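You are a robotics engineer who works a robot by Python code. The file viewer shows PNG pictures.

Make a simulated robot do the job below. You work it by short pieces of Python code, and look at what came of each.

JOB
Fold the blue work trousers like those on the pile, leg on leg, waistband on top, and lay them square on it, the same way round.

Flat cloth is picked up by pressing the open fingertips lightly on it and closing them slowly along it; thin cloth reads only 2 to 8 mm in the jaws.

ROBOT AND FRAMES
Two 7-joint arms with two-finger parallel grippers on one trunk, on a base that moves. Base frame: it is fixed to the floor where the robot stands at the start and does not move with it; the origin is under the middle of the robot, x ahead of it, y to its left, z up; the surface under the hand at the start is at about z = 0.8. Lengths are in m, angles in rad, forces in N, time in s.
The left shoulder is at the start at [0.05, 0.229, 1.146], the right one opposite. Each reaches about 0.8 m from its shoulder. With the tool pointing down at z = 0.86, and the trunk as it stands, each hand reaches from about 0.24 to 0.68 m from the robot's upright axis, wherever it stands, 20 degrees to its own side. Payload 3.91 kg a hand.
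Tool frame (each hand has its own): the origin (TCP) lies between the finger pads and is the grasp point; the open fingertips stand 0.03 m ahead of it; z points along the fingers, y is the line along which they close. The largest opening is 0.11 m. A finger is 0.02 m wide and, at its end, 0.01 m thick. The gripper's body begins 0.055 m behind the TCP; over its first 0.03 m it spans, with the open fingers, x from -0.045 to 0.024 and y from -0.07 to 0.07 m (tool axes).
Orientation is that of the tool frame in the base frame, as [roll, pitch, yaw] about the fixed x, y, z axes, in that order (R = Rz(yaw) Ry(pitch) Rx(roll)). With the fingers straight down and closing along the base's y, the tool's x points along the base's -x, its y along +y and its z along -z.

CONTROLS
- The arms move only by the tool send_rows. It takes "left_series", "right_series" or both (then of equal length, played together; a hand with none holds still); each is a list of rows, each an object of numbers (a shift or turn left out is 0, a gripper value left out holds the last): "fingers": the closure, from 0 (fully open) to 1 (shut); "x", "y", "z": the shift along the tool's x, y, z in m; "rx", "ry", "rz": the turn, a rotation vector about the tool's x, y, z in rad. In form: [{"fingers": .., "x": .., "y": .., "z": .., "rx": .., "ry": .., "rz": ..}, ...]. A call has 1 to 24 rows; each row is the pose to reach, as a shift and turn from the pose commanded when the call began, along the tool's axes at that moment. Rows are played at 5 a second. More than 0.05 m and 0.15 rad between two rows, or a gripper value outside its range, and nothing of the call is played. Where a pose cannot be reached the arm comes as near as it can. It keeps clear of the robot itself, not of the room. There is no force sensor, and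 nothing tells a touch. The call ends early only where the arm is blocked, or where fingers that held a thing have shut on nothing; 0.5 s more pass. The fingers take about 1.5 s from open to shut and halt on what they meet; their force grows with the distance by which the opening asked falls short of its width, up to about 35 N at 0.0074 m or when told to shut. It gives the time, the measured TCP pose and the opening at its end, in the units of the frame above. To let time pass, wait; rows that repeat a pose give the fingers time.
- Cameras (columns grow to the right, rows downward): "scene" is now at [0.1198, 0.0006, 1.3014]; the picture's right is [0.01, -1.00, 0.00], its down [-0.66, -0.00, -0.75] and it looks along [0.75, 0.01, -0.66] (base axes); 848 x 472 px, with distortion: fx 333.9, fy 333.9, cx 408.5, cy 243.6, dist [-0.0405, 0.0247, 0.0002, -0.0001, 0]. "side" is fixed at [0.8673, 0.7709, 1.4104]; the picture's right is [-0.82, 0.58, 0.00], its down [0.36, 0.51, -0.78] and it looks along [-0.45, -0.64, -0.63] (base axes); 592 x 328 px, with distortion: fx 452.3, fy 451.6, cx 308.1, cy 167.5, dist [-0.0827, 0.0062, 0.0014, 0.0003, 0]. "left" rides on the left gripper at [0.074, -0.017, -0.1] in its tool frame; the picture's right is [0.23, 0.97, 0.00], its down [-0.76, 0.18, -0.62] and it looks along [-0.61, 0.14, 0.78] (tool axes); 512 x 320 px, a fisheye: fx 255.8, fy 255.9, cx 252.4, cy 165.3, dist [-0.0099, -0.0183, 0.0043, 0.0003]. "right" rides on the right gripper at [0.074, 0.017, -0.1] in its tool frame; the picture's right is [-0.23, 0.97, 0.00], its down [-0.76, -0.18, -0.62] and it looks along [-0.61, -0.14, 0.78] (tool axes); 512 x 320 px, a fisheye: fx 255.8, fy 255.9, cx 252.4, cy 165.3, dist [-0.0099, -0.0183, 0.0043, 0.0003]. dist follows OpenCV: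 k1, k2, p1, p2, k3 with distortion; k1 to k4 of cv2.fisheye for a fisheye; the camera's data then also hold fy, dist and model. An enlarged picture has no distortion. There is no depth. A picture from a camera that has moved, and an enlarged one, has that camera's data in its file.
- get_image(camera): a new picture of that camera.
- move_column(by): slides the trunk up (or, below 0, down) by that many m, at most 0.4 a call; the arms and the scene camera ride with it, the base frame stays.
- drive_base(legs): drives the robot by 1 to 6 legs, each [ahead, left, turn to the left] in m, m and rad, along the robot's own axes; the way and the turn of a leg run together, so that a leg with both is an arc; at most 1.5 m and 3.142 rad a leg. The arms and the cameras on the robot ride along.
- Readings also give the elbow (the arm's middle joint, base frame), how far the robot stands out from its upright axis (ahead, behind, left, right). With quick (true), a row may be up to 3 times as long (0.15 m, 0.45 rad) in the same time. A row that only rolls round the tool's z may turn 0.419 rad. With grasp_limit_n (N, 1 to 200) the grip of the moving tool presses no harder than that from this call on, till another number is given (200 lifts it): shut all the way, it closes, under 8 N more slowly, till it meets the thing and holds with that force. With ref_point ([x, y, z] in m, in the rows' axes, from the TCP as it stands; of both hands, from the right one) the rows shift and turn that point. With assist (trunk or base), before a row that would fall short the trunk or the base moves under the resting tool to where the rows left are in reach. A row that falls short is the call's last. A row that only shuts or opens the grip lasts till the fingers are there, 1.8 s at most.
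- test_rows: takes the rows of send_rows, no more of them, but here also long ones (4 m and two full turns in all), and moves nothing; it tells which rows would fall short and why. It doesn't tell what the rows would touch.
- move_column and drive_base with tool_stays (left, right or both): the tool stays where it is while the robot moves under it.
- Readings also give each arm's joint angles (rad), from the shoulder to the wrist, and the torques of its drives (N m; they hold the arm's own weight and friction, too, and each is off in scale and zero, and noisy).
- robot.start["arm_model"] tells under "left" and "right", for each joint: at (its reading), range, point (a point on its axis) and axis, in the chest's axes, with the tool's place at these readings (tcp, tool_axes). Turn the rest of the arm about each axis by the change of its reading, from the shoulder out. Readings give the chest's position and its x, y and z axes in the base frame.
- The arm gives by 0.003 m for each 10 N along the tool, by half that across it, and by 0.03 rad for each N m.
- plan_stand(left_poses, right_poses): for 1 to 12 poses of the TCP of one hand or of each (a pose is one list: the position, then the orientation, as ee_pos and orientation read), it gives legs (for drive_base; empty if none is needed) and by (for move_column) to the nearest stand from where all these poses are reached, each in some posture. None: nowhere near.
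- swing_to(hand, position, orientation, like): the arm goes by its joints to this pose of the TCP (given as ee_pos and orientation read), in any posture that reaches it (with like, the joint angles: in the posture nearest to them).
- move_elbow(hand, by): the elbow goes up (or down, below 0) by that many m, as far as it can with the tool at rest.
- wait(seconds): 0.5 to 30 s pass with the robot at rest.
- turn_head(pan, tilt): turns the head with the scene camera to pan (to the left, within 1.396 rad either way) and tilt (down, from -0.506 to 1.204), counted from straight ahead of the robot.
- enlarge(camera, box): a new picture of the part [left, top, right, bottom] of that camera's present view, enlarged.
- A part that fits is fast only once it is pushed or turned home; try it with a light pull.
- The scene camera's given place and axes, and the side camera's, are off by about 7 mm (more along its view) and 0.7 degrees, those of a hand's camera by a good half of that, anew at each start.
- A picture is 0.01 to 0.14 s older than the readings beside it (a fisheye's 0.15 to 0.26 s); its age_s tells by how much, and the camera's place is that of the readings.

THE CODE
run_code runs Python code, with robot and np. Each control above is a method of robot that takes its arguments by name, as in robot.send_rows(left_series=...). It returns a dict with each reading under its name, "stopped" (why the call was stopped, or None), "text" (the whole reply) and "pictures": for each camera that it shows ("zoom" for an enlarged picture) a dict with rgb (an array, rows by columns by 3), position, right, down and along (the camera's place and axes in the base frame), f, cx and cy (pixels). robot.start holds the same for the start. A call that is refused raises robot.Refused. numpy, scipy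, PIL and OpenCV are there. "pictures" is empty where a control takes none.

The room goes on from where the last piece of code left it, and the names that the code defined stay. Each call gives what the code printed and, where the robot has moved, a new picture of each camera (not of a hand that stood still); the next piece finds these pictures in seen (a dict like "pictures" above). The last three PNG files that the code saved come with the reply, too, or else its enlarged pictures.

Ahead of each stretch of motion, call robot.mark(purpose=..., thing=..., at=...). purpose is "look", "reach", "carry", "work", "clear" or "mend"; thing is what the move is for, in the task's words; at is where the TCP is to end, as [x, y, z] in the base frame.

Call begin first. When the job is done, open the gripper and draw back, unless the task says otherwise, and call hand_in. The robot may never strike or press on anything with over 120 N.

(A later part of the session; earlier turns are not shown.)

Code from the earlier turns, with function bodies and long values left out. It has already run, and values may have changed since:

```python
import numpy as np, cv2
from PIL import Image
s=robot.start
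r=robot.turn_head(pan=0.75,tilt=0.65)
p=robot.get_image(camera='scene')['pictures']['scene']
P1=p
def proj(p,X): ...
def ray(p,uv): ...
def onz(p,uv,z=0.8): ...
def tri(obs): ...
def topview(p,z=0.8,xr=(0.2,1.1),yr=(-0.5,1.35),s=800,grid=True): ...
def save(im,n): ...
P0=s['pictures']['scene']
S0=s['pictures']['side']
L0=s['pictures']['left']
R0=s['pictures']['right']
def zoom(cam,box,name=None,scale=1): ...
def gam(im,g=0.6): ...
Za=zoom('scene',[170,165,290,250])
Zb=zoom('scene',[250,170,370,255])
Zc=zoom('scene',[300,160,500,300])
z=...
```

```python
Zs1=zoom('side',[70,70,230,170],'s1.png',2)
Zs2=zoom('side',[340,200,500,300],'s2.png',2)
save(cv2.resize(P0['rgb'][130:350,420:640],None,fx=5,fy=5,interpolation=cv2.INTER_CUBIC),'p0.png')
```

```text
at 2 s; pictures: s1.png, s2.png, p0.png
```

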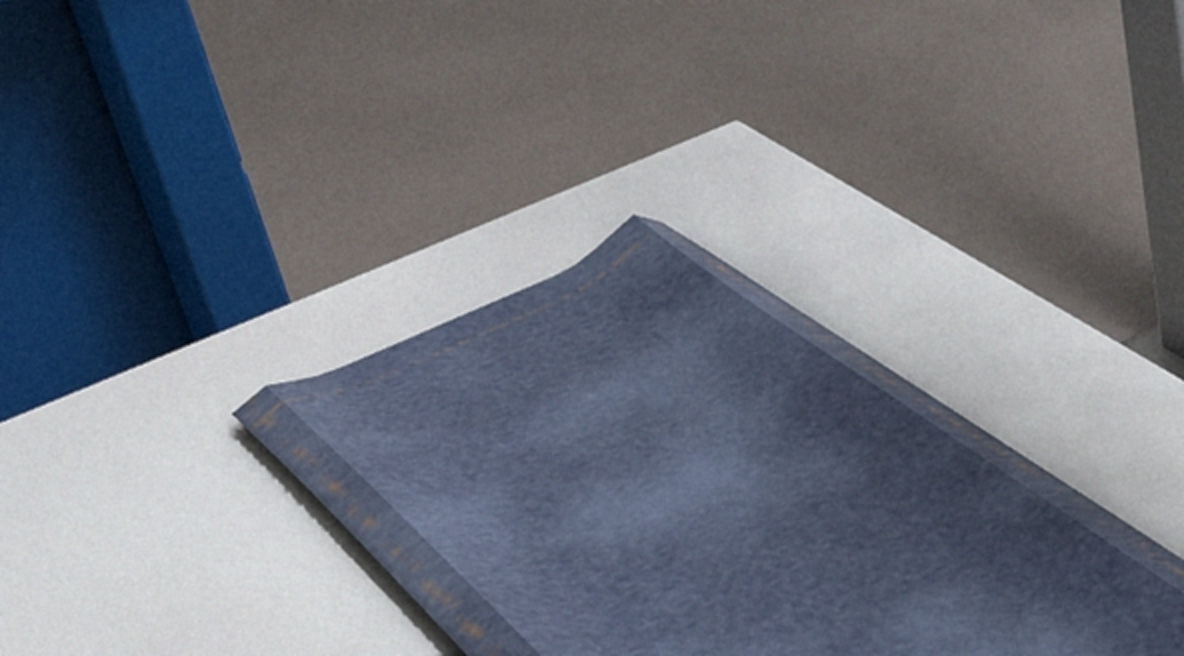

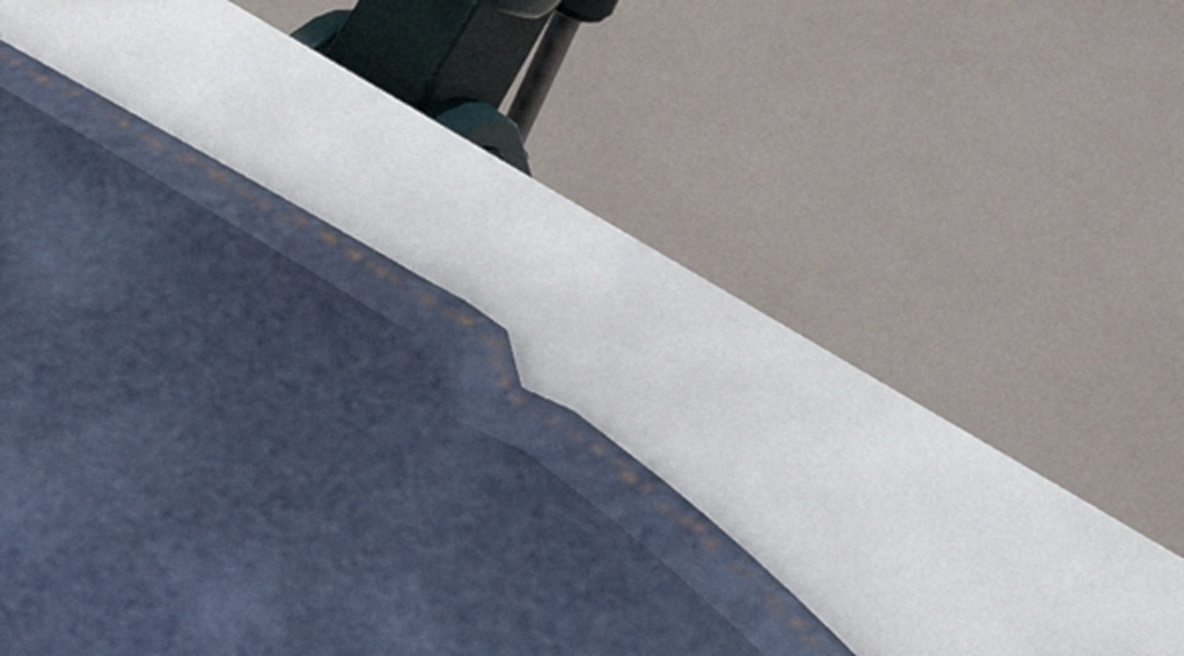

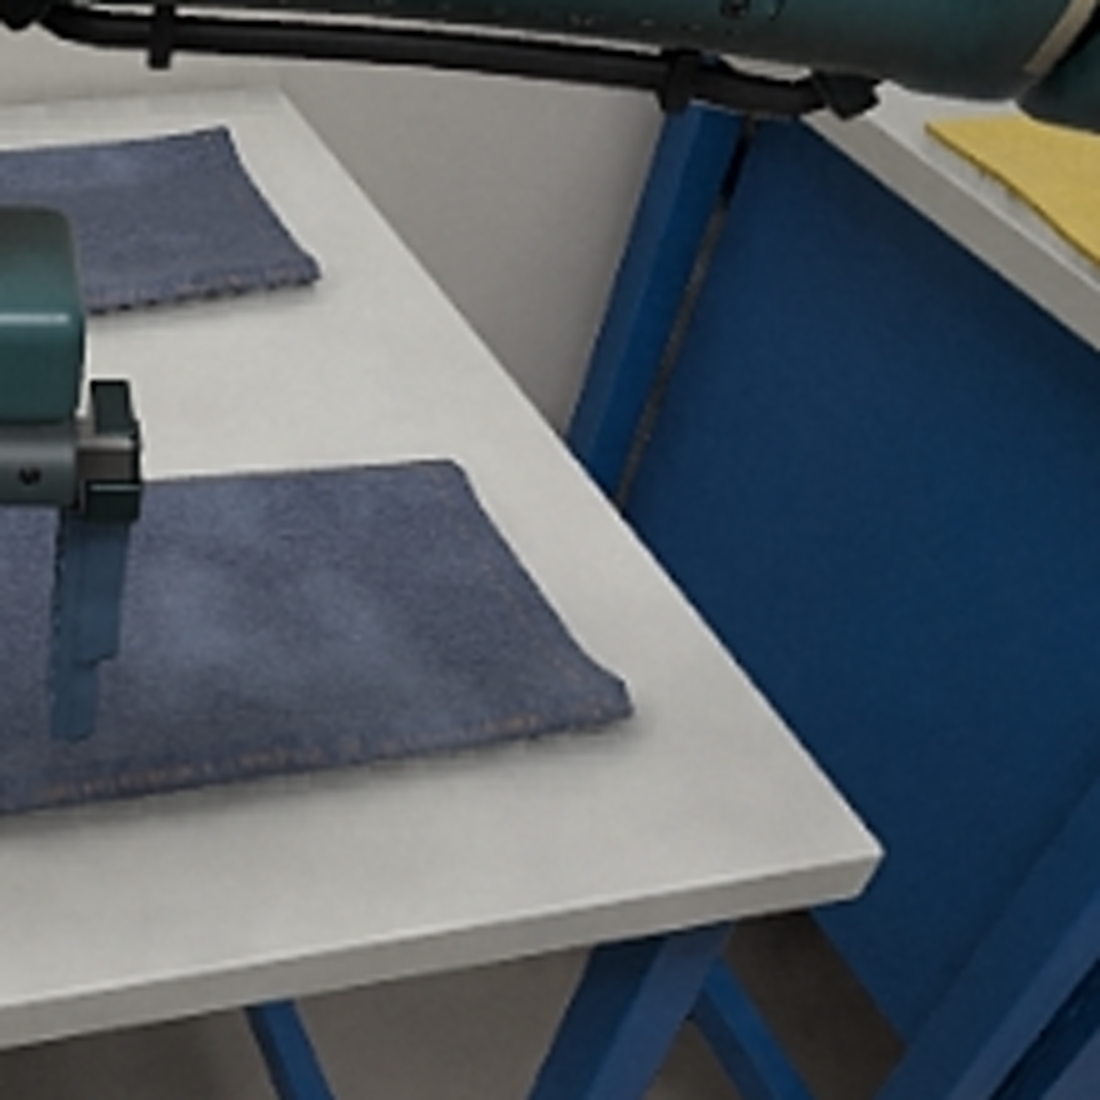

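```python
f0=lambda u,v:(420+(u+.5)/5-.5,130+(v+.5)/5-.5)
print('corner',tri([(P0,f0(884,851)),(Zs1,(737/2,120/2))]), tri([(P0,f0(884,851)),(Zs1,(737/2,120/2)),(R0,(157/2,344/2))]))
print('hem outer',tri([(P0,f0(625,680)),(Zs1,(635/2,215/2))]))
print('hem inner',tri([(P0,f0(457,460)),(Zs1,(240/2,410/2))]))
print('notch',tri([(Zc,(704/2,851/2)),(Zs2,(522/2,387/2)),(L0,(527/2,232/2))]))
print('crotch',tri([(Zc,(1103/2,447/2)),(P0,(188,238.5)),(R0,(963/2,322/2))]))
for nm,p,pts in(('P0',P0,[(596.5,300),(300,352.5),(0,403)]),('P1',P1,[(141.5,198.5),(400,340),(668,470)]),('S0',S0,[(171,87),(400,223),(582,327)]),('L0',L0,[(50,83),(256,71),(480,101)])):
    X=onz(p,pts,0.8);print(nm,X.round(3), np.degrees(np.arctan2(X[0,0]-X[2,0],X[2,1]-X[0,1])))
```

```text
corner (array([ 0.53614735, -0.36340309,  0.79976741]), [array([ 0.8, -1.1]), array([2.2, 2.3])]) (array([ 0.5365672 , -0.36293092,  0.79983166]), [array([ 0.5, -1.3]), array([2. , 2.6]), array([-0.3, -0.2])])
hem outer (array([ 0.60982094, -0.27820843,  0.81880091]), [array([ 0.5, -0.7]), array([1.6, 1.7])])
hem inner (array([ 0.77515593, -0.24795979,  0.80641145]), [array([ 0.3, -0.5]), array([1.4, 1.5])])
notch (array([0.43785082, 0.461255  , 0.80587415]), [array([ 7.4, -5.6]), array([-4.9, -2.2]), array([ 3.3, -3.7])])
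crotch (array([0.70718464, 0.52125453, 0.79935117]), [array([ 0.4, -3.9]), array([0.8, 1.4]), array([0.2, 0.1])])
P0 [[ 0.533 -0.36   0.8  ]
 [ 0.418  0.184  0.8  ]
 [ 0.335  0.604  0.8  ]] 11.604061681684481
P1 [[ 0.192  1.292  0.8  ]
 [ 0.365  0.333  0.8  ]
 [ 0.458 -0.076  0.8  ]] -168.995581129878
S0 [[ 0.536 -0.366  0.8  ]
 [ 0.385  0.386  0.8  ]
 [ 0.311  0.714  0.8  ]] 11.778121345665566
L0 [[0.446 0.048 0.8  ]
 [0.377 0.429 0.8  ]
 [0.271 0.894 0.8  ]] 11.714776926687033
at 2 s; pictures: none, as the robot has not moved
```

```python
TH=np.radians(11.7);O=np.array([0.536,-0.363,0.])
RT=np.array([[np.cos(TH),-np.sin(TH),0],[np.sin(TH),np.cos(TH),0],[0,0,1]])
def T2B(p): return np.array(p,float)@RT.T+O
def B2T(p): return (np.array(p,float)-O)@RT
def topT(p,z=0.8,xr=(-0.05,0.8),yr=(-0.05,1.8),s=900,grid=True,g=0.75,step=0.1):
    W=int((yr[1]-yr[0])*s);H=int((xr[1]-xr[0])*s)
    yy,xx=np.meshgrid(yr[1]-np.arange(W)/s,xr[1]-np.arange(H)/s)
    uv=proj(p,T2B(np.stack([xx.ravel(),yy.ravel(),np.full(xx.size,z)],1))).astype(np.float32)
    im=gam(cv2.remap(p['rgb'],uv[:,0].reshape(H,W),uv[:,1].reshape(H,W),cv2.INTER_CUBIC),g)
    if grid:
        ov=im.copy()
        for x in np.arange(np.ceil(xr[0]/step)*step,xr[1],step):
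            v=int(round((xr[1]-x)*s)); cv2.line(ov,(0,v),(W,v),(255,255,0),1)
            for i in(im,ov): cv2.putText(i,f'{x:.2f}',(2,v-2),0,0.45,(255,0,0),1)
        for y in np.arange(np.ceil(yr[0]/step)*step,yr[1],step):
            u=int(round((yr[1]-y)*s)); cv2.line(ov,(u,0),(u,H),(255,255,0),1)
            for i in(im,ov): cv2.putText(i,f'{y:.2f}',(u+2,12),0,0.45,(255,0,0),1)
        im=cv2.addWeighted(im,0.7,ov,0.3,0)
    return im
save(np.vstack([topT(P0,0.808),topT(P1,0.808)]),'t1.png')
print('robot in T',B2T([0,0,0]))
# pile corners
for nm,zc,uv in(('bottom right front',Za,(1215/2,878/2)),('bottom left front',Za,(345/2,470/2)),('bottom waist near',Zb,(670/2,712/2)),('bottom waist far',Zb,(1230/2,395/2))):
    print(nm,[B2T(onz(zc,uv,zz))[0].round(3) for zz in(0.8,0.81,0.82)])
X,e=tri([(Za,(1215/2,650/2)),(L0,(884/2,262/2))]);print(B2T(X),e)
X,e=tri([(Zb,(650/2,492/2)),(L0,(850/2,335/2))]);print(B2T(X),e)
X,e=tri([(Zb,(670/2,712/2)),(L0,(826/2,293/2))]);print(B2T(X),e)
ZL=zoom('left',[380,100,512,240],'zl.png',3)
```

```text
robot in T [-0.45125164  0.46415187  0.        ]
bottom right front [array([0.039, 1.172, 0.8  ]), array([0.032, 1.159, 0.81 ]), array([0.024, 1.146, 0.82 ])]
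bottom left front [array([0.041, 1.521, 0.8  ]), array([0.033, 1.501, 0.81 ]), array([0.025, 1.481, 0.82 ])]
bottom waist near [array([0.112, 1.136, 0.8  ]), array([0.103, 1.124, 0.81 ]), array([0.094, 1.111, 0.82 ])]
bottom waist far [array([0.295, 1.118, 0.8  ]), array([0.282, 1.106, 0.81 ]), array([0.269, 1.094, 0.82 ])]
[0.02985628 1.10988062 0.8881722 ] [array([26.5,  2.3]), array([ 5. , -2.4])]
[0.14026978 1.15108882 0.8428223 ] [array([13.5, -3.1]), array([ 2.2, -2. ])]
[0.12624634 1.14330647 0.79064452] [array([15.5, -3.5]), array([ 2.4, -2.2])]
at 2 s; pictures: t1.png, zl.png
```

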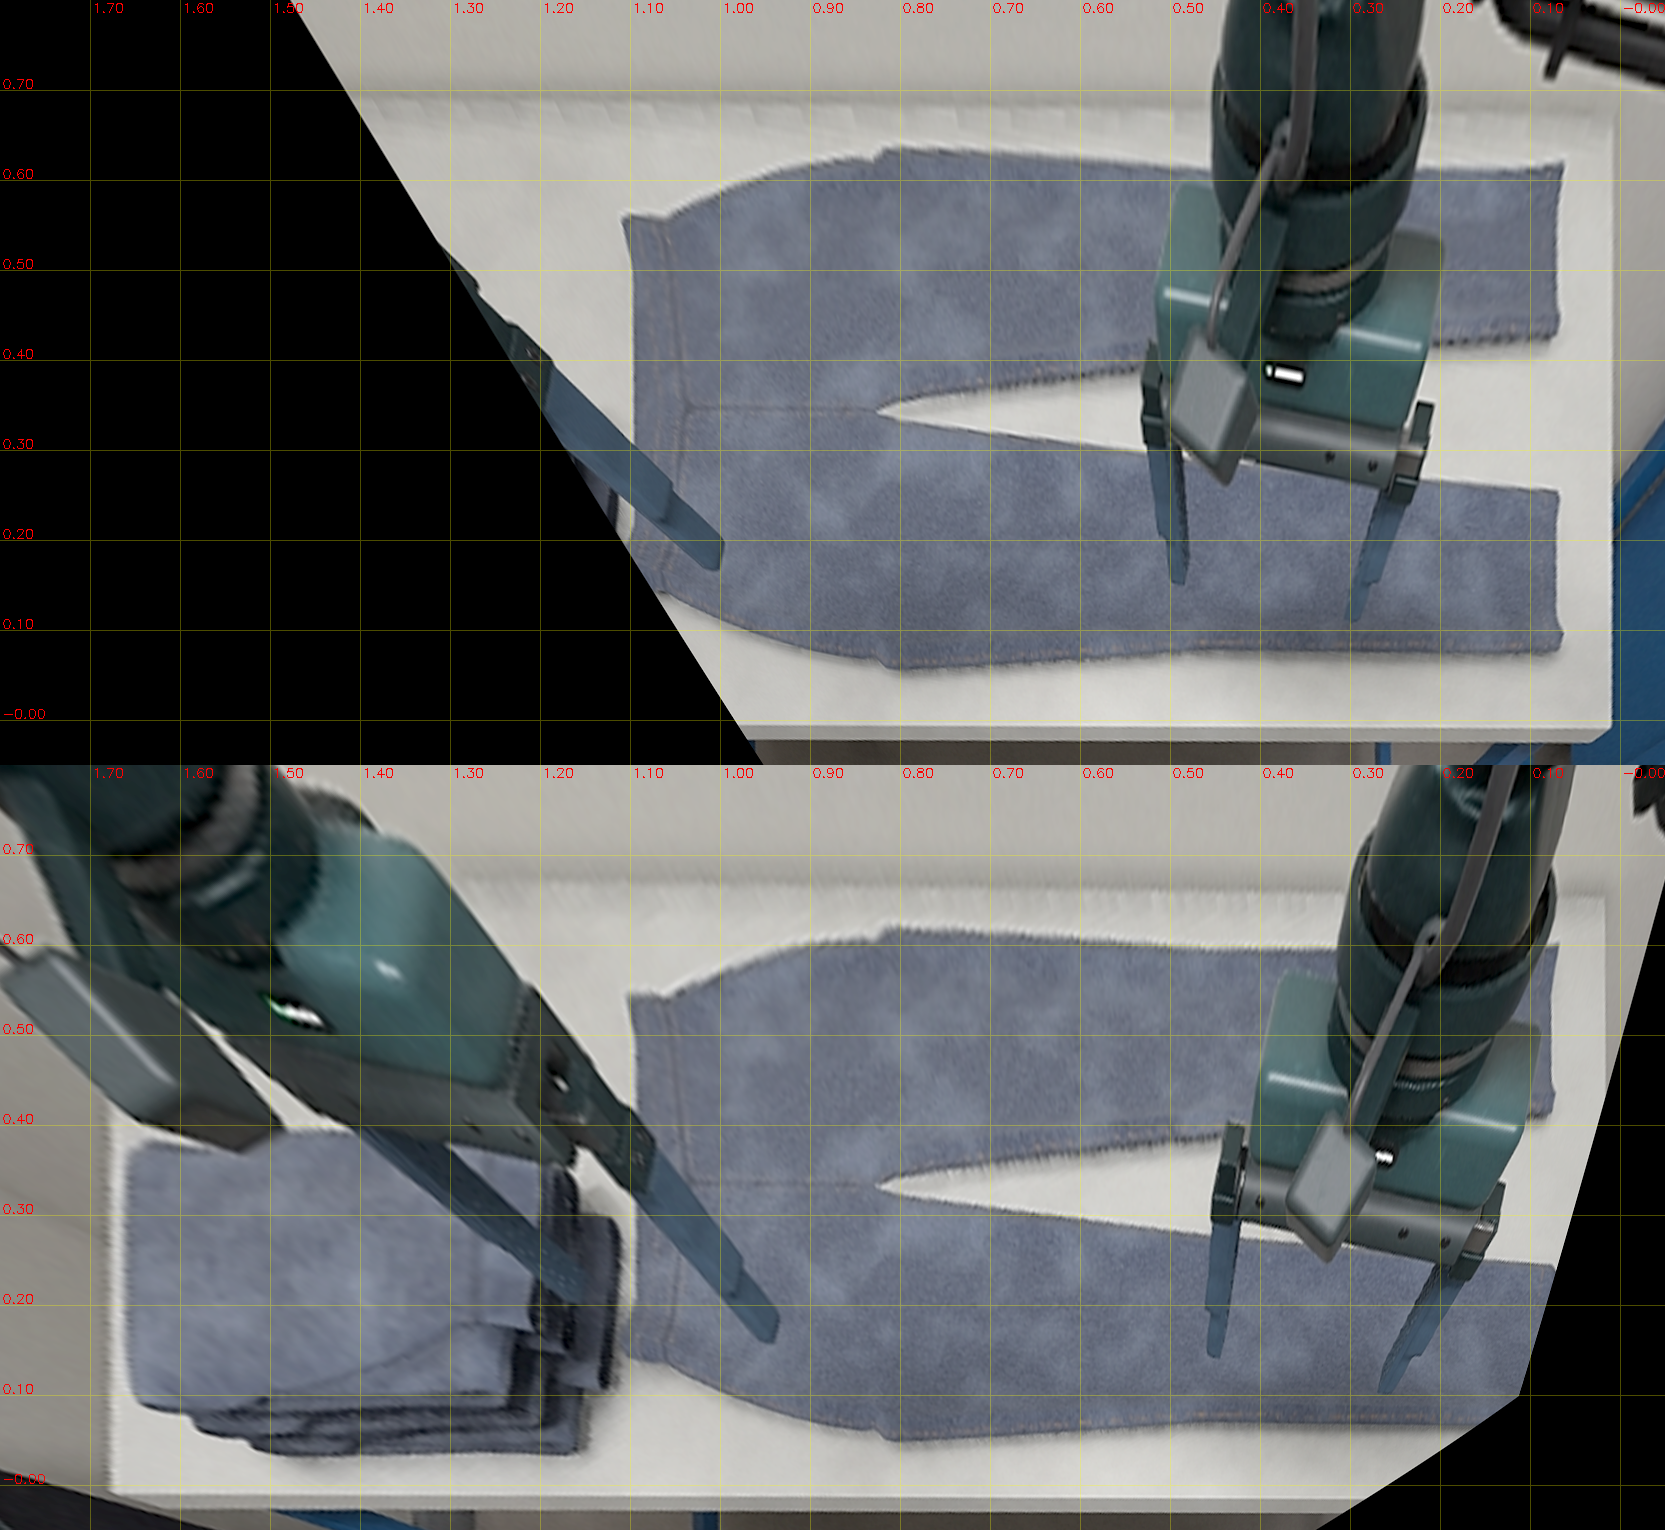

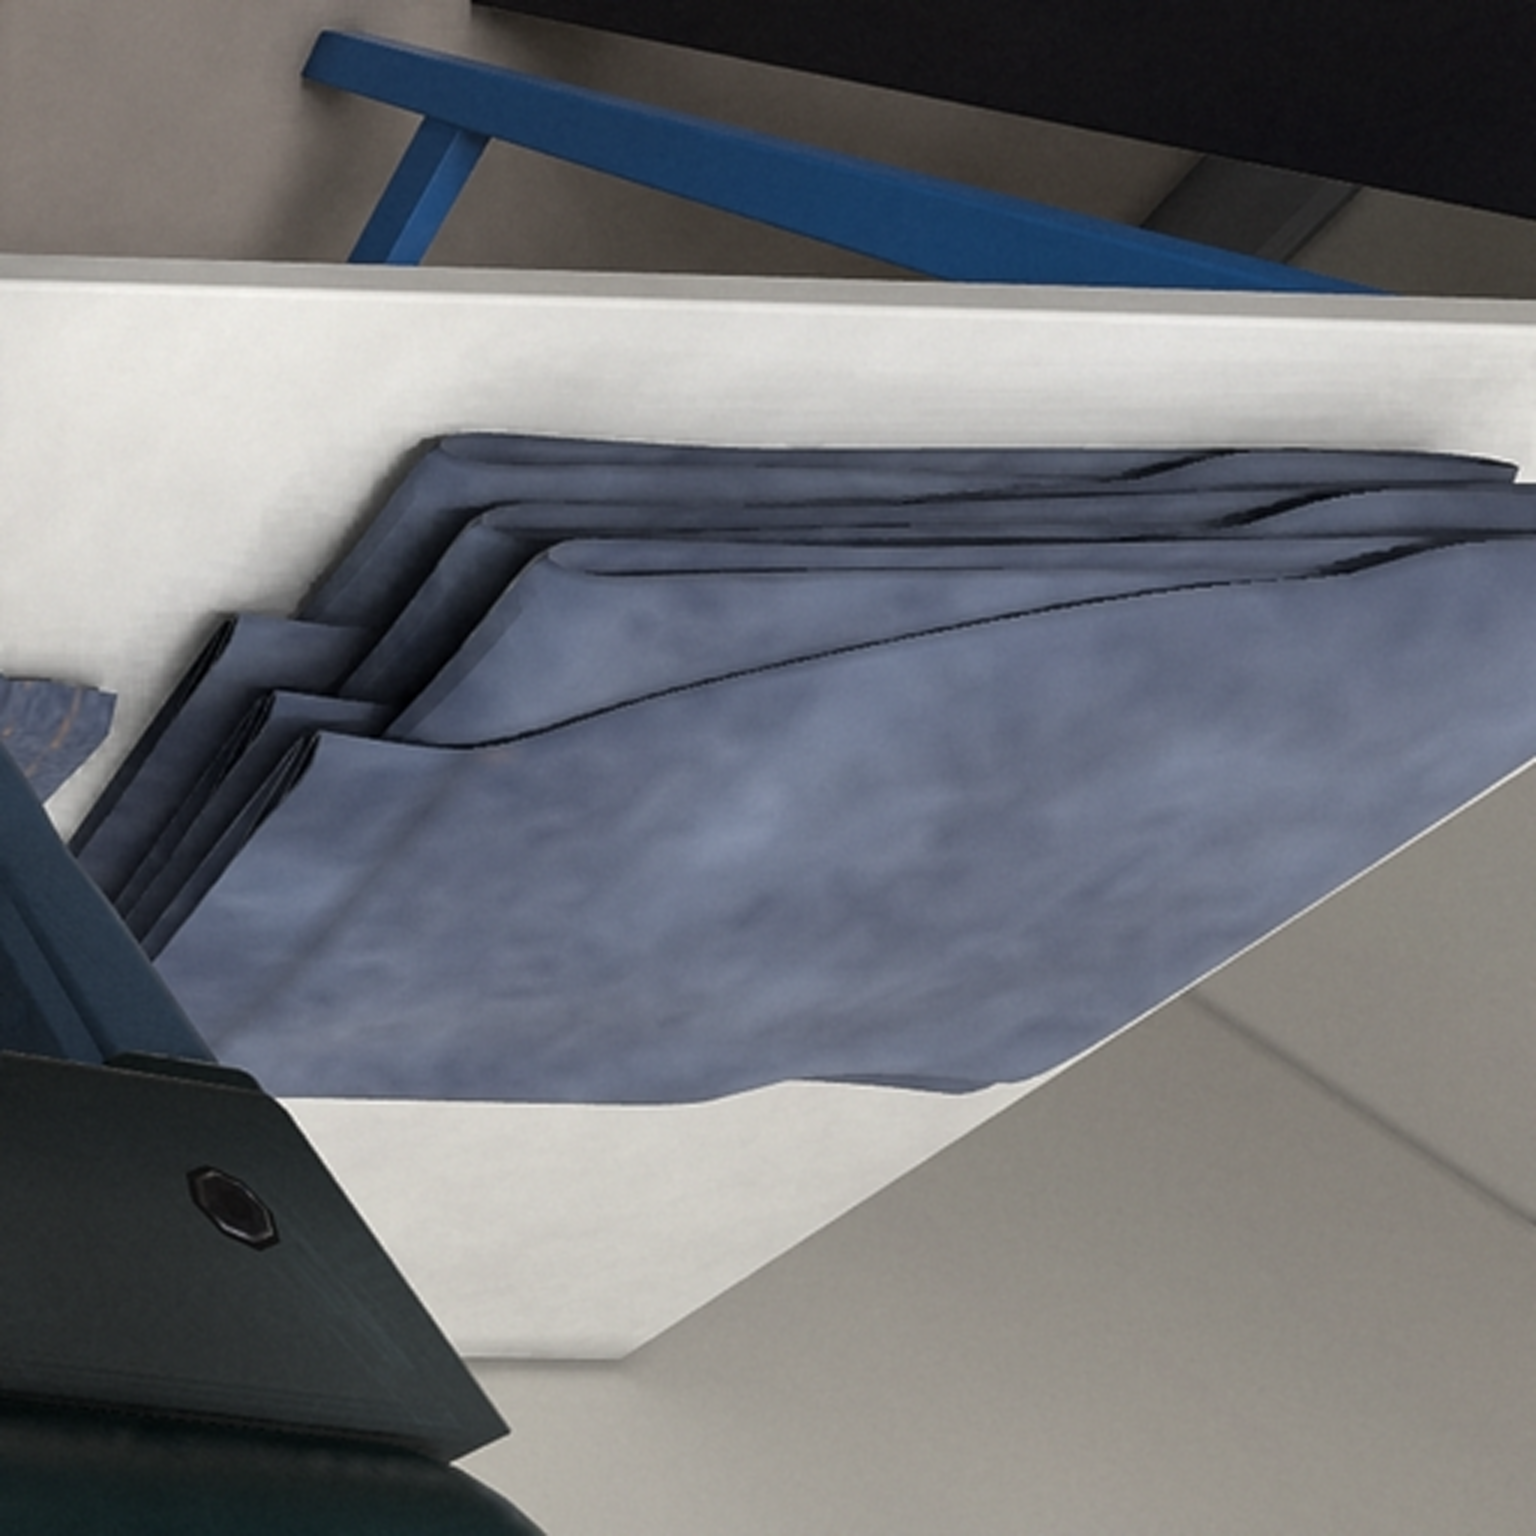

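```python
Zr=zoom('side',[280,0,560,240],'r.png',2)
print(Zr['rgb'].shape)
from scipy.spatial.transform import Rotation as Rot
def Rtool(lean=0,yaw=0,roll=0,side=0):
    # table frame: fingers down, closing along Y, camera on the robot's side; lean tips the fingers toward +X; yaw about vertical; roll about tool z
    R=Rot.from_euler('z',yaw,degrees=True)*Rot.from_euler('x',side,degrees=True)*Rot.from_euler('y',-lean,degrees=True)*Rot.from_matrix(np.diag([-1.,1,-1]))*Rot.from_euler('z',roll,degrees=True)
    return Rot.from_matrix(RT)*R
def pose(pT,R): return list(map(float,T2B(pT)))+list(map(float,R.as_euler('xyz')))
for lean in (0,30,45,60):
    try:
        r=robot.plan_stand(left_poses=[pose([0.55,1.0,0.82],Rtool(lean))],right_poses=[pose([0.58,0.2,0.82],Rtool(lean))])
        print(lean,r['text'])
    except robot.Refused as e: print(lean,e)
```

```text
(328, 592, 3)
0 legs: None
by: None
30 legs: None
by: None
45 legs: None
by: None
60 legs: [[0.225, 0.225, 0.0], [0.0, 0.0, 0.262]]
by: -0.2
at 2 s; pictures: scene, side, r.png
```

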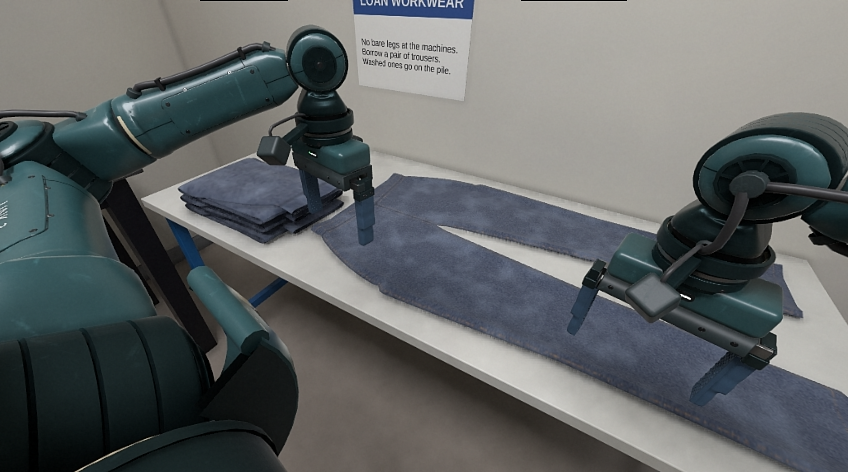

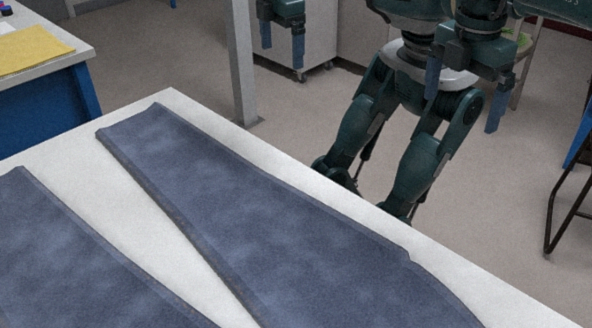

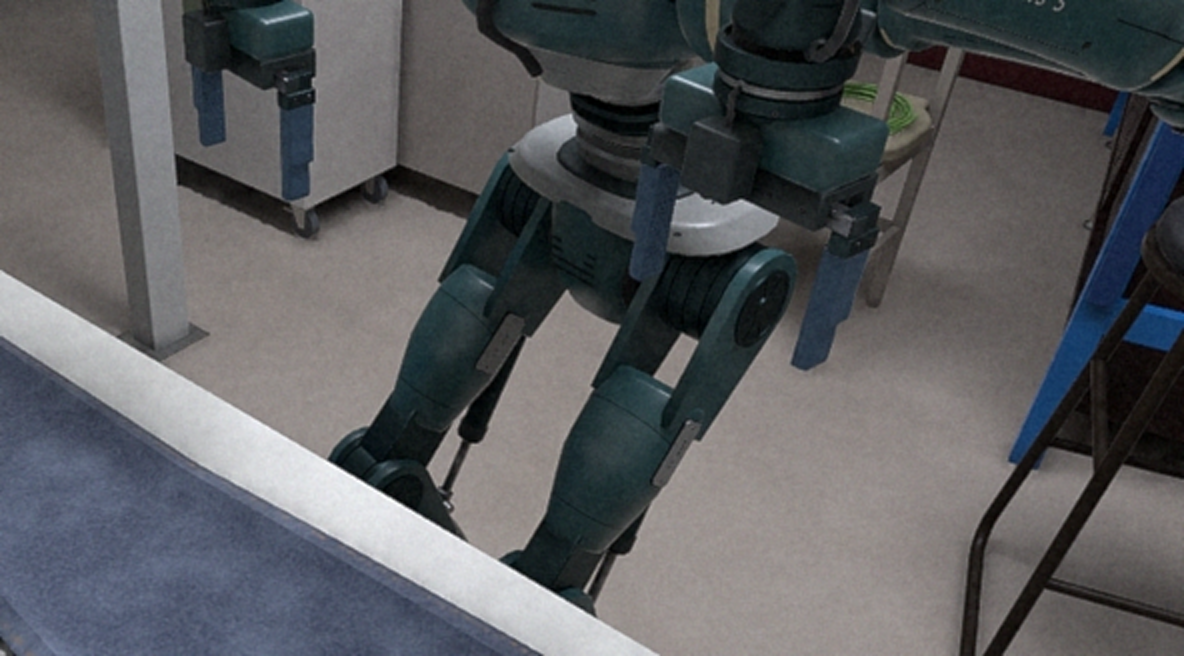

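```python
def ony(p,uv,y):
    d=ray(p,uv); t=(y-p['position'][1])/d[:,1]
    return (p['position']+d*t[:,None])[0].round(3)
h=lambda u,v:(u/2,v/2)
print('pelvis front',ony(Zr,h(575,195),0),'belly front',ony(Zr,h(575,250),0),'torso low front',ony(Zr,h(560,60),0),ony(Zr,h(560,10),0))
print('left hip axis',ony(Zr,h(765,305),0.17),'left thigh',ony(Zr,h(590,400),0.11),ony(Zr,h(560,490),0.11),'knee',ony(Zr,h(505,560),0.11))
print('right thigh',ony(Zr,h(440,300),-0.11),ony(Zr,h(410,380),-0.11),'knee',ony(Zr,h(345,445),-0.11))
print('post foot',onz(Zr,h(160,345),0),B2T(onz(Zr,h(160,345),0)))
print('blue leg',B2T(onz(Zr,h(1020,465),0)),'stool foot',B2T(onz(S0,(547,253),0)))
print('table legs',B2T(onz(P0,(497,435),0)),B2T(onz(ZL,(315/3,60/3),0)),'black leg',B2T(onz(P1,(210,350),0)))
AM=robot.start['arm_model']
def fk(hand,q,all=False):
    m=AM[hand];R=np.eye(3);t=np.zeros(3);pts=[];axs=[]
    for i in range(7):
        a=np.array(m['axis'][i]);a=a/np.linalg.norm(a);p=np.array(m['point'][i])
        pts.append(R@p+t);axs.append(R@a)
        Ri=cv2.Rodrigues(a*(q[i]-m['at'][i]))[0]
        t=t+R@(p-Ri@p);R=R@Ri
    P=R@np.array(m['tcp'])+t;Rt=R@np.array(m['tool_axes']).T
    return (P,Rt,np.array(pts),np.array(axs)) if all else (P,Rt)
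for hd in('left','right'):
    P,R_,pts,axs=fk(hd,AM[hd]['at'],True)
    print(np.linalg.norm(pts[3]-pts[1]),np.linalg.norm(pts[5]-pts[3]),np.linalg.norm(P-pts[5]))
    for e in(0.035,0.2,0.4,0.6,2.513):
        q=np.array(AM[hd]['at']);q[3]=e;pts=fk(hd,q,True)[2];print(e,np.linalg.norm(pts[5]-pts[1]))
```

```text
pelvis front [0.005 0.    0.854] belly front [-0.008  0.     0.787] torso low front [0.052 0.    1.005] [0.06  0.    1.053]
left hip axis [-0.116  0.17   0.765] left thigh [0.06  0.11  0.682] [0.083 0.11  0.571] knee [0.155 0.11  0.505]
right thigh [ 0.081 -0.11   0.702] [ 0.119 -0.11   0.606] knee [ 0.213 -0.11   0.551]
post foot [[-0.08608755 -1.18545755  0.        ]] [[-0.77594626 -0.67921774  0.        ]]
blue leg [[-1.6124291   0.81335376  0.        ]] stool foot [[-0.98791916  0.9457865   0.        ]]
table legs [[0.03975791 0.0400986  0.        ]] [[0.06702267 1.64482991 0.        ]] black leg [[-0.03386909  1.76388076  0.        ]]
0.31064677690264225 0.3007373771249593 0.19000515782472854
0.035 0.6106853768617274
0.2 0.6110166669780763
0.4 0.6058492763186162
0.6 0.5946300936008888
2.513 0.2267449138336511
0.31067877301161084 0.300646653066353 0.19000118420683593
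0.035 0.6106227332659968
0.2 0.6109608598641745
0.4 0.6058022969770082
0.6 0.5945924527220819
2.513 0.2268051322357766
at 2 s; pictures: none, as the robot has not moved
```

```python
def standT(r,base=(-0.0011,0.0017,0.001)):
    x,y,a=base
    for l in r['legs']:
        x+=l[0]*np.cos(a)-l[1]*np.sin(a);y+=l[0]*np.sin(a)+l[1]*np.cos(a);a+=l[2]
    return B2T([x,y,0])[:2].round(3),round(np.degrees(a-TH),1),r['by']
for lean,X in ((0,0.36),(0,0.40),(0,0.44),(0,0.47),(0,0.50),(30,0.5),(30,0.53),(30,0.56),(45,0.53),(45,0.56),(45,0.59),(60,0.6),(60,0.63)):
    r=robot.plan_stand(left_poses=[pose([X,0.83,0.83],Rtool(lean))],right_poses=[pose([X,0.37,0.83],Rtool(lean))])
    print(lean,X,None if r['legs'] is None else standT(r))
```

```text
0 0.36 (array([-0.143,  0.479]), np.float64(3.4), -0.1)
0 0.4 (array([-0.143,  0.479]), np.float64(3.4), -0.1)
0 0.44 (array([-0.143,  0.479]), np.float64(3.4), -0.1)
0 0.47 None
0 0.5 None
30 0.5 (array([-0.143,  0.479]), np.float64(3.4), -0.1)
30 0.53 (array([-0.143,  0.479]), np.float64(3.4), -0.1)
30 0.56 None
45 0.53 (array([-0.143,  0.479]), np.float64(3.4), -0.1)
45 0.56 (array([-0.143,  0.479]), np.float64(3.4), -0.1)
45 0.59 (array([-0.143,  0.479]), np.float64(3.4), -0.1)
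60 0.6 (array([-0.143,  0.479]), np.float64(3.4), -0.1)
60 0.63 None
at 2 s; pictures: scene, side
```

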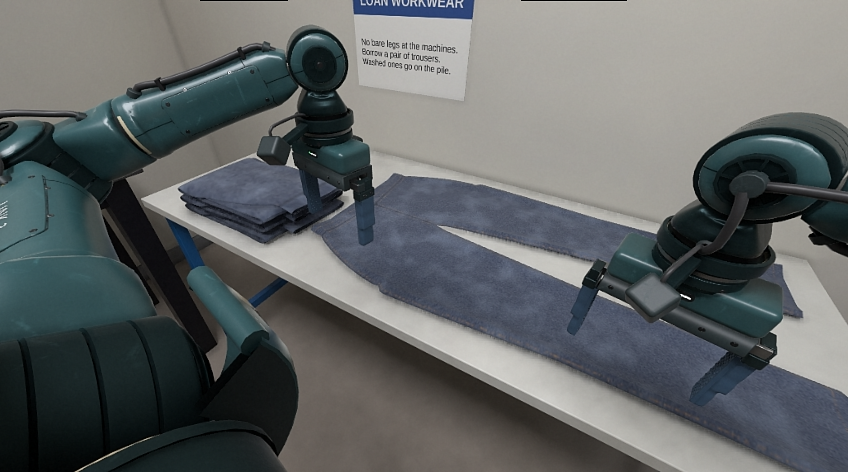

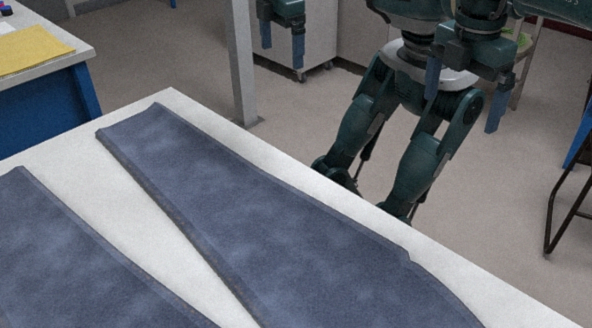

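```python
for Yc in (0.55,0.65,0.75,0.85,0.95):
  for X in (0.44,0.47,0.49,0.51):
    r=robot.plan_stand(left_poses=[pose([X,Yc+0.23,0.83],Rtool(0))],right_poses=[pose([X,Yc-0.23,0.83],Rtool(0))])
    print(Yc,X,None if r['legs'] is None else standT(r))
```

```text
0.55 0.44 (array([-0.143,  0.479]), np.float64(3.4), -0.1)
0.55 0.47 (array([-0.143,  0.479]), np.float64(3.4), -0.1)
0.55 0.49 None
0.55 0.51 None
0.65 0.44 (array([-0.143,  0.479]), np.float64(3.4), -0.1)
0.65 0.47 None
0.65 0.49 None
0.65 0.51 None
0.75 0.44 (array([-0.141,  0.861]), np.float64(3.4), -0.1)
0.75 0.47 None
0.75 0.49 None
0.75 0.51 None
0.85 0.44 (array([-0.141,  0.861]), np.float64(3.4), -0.1)
0.85 0.47 (array([-0.141,  0.861]), np.float64(3.4), -0.1)
0.85 0.49 None
0.85 0.51 None
0.95 0.44 (array([-0.141,  0.861]), np.float64(3.4), -0.1)
0.95 0.47 (array([-0.141,  0.861]), np.float64(3.4), -0.1)
0.95 0.49 None
0.95 0.51 None
at 2 s; pictures: scene, side
```

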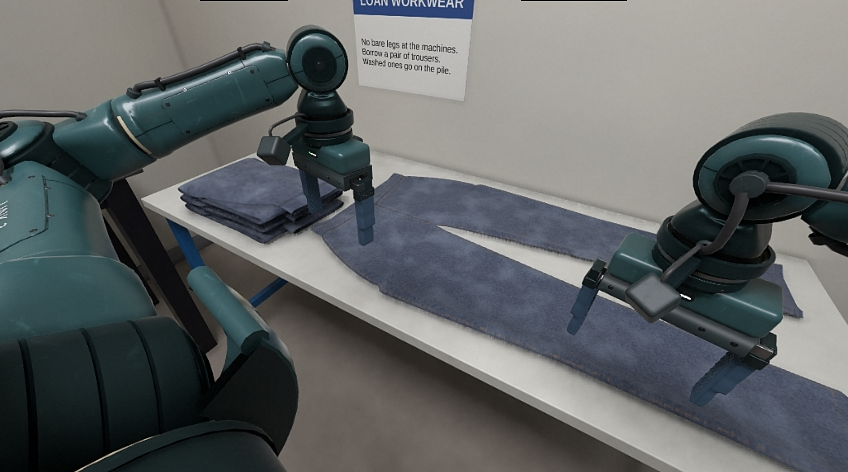

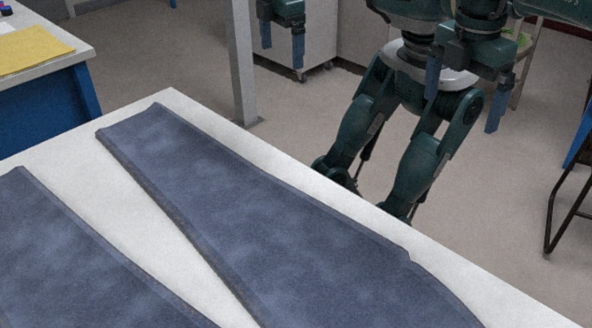

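```python
def arc_leg(base,target):
    x,y,a=base;tx,ty,ta=target
    d=np.array([[np.cos(a),np.sin(a)],[-np.sin(a),np.cos(a)]])@np.array([tx-x,ty-y]);ph=ta-a
    if abs(ph)>1e-4:
        M=np.array([[np.sin(ph)/ph,-(1-np.cos(ph))/ph],[(1-np.cos(ph))/ph,np.sin(ph)/ph]]);d=np.linalg.solve(M,d)
    return [float(d[0]),float(d[1]),float(ph)]
cmd={};last={}
def sync(r,hands=('left','right')):
    for hd in hands: cmd[hd]=(np.array(r[hd+'_ee_pos']),Rot.from_euler('xyz',r[hd+'_orientation']))
def show(r):
    last.update(r)
    b=r['robot x, y, heading']
    print('t',r['time_s'],'stopped',r['stopped'],'base T',B2T([b[0],b[1],0])[:2].round(3),round(np.degrees(b[2]-TH),2),'chest z',r['chest position'][2])
    for hd in('left','right'):
        R=Rot.from_euler('xyz',r[hd+'_orientation']);P=np.array(r[hd+'_ee_pos'])
        print(' ',hd,'tcp',B2T(P).round(4),'tip',B2T(P+R.apply([0,0,0.03])).round(4),'w',r[hd+'_gripper_width'],'elbow',B2T(r[hd+'_elbow']).round(3),'q',r[hd+'_joint angles'],'tau',r[hd+'_joint torques'])
robot.mark(purpose="reach",thing="far leg of the blue work trousers",at=list(map(float,T2B([0.565,1.0,0.83]))))
r=robot.turn_head(pan=0.0,tilt=0.72)
t=T2B([-0.14,0.59,0]);leg=arc_leg(r['robot x, y, heading'],(t[0],t[1],TH));print(leg)
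r=robot.drive_base(legs=[leg]);show(r);print(r['text'][:200])
P2=robot.get_image(camera='scene')['pictures']['scene']
```

```text
[0.29831518348277253, 0.1552316749534027, 0.20320352248333653]
t 5.3 stopped None base T [-0.141  0.584] 0.22 chest z 1.1458
  left tcp [0.1962 1.0008 1.0687] tip [0.1964 1.0008 1.0387] w 0.11 elbow [-0.063  1.124  1.168] q [2.662, 1.515, -2.309, 2.023, 1.773, -1.857, 0.518] tau [5.81, -8.8, 5.2, -0.69, -0.08, -0.02, 0.05]
  right tcp [0.2764 0.6171 1.0334] tip [0.2763 0.6171 1.0034] w 0.11 elbow [0.214 0.323 1.218] q [1.812, 0.18, -1.607, 1.602, -1.332, 1.569, -1.731] tau [13.79, 0.52, 7.04, -0.42, -0.06, -0.08, 0.09]
time_s: 5.3
left_ee_pos: [0.5252, 0.6568, 1.0687]
left_orientation: [-3.141, 0.007, -2.93]
left_gripper_width: 0.11
left_joint angles: [2.662, 1.515, -2.309, 2.023, 1.773, -1.857, 0.518]
left_joint to
at 5 s; pictures: scene, right, left, side
```

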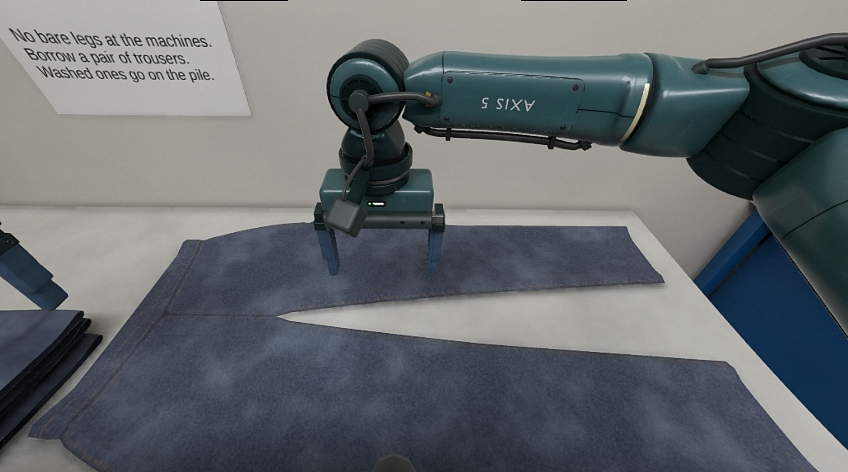

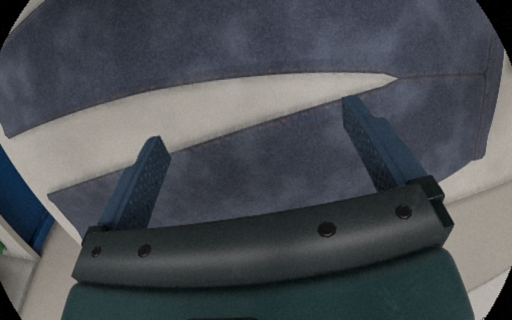

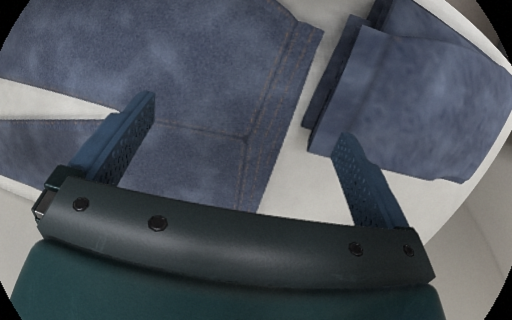

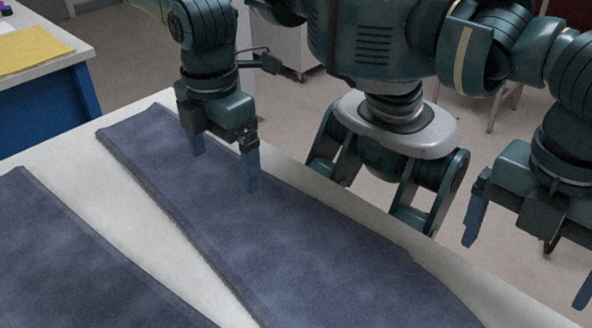

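```python
L2=seen['left'];R2=seen['right'];S2=seen['side']
save(np.vstack([topT(P2,0.808,yr=(-0.05,1.6)),topT(R2,0.808,yr=(-0.05,1.6))]),'t1.png')
ZL2=zoom('left',[290,0,512,200],'zl.png',2.5)
save(np.hstack([topT(L2,0.808,xr=(-0.05,0.6),yr=(0.9,1.7),s=1100),topT(L2,0.87,xr=(-0.05,0.6),yr=(0.9,1.7),s=1100)]),'t2.png')
print(ZL2['rgb'].shape)
```

```text
(512, 512, 3)
at 5 s; pictures: t1.png, zl.png, t2.png
```

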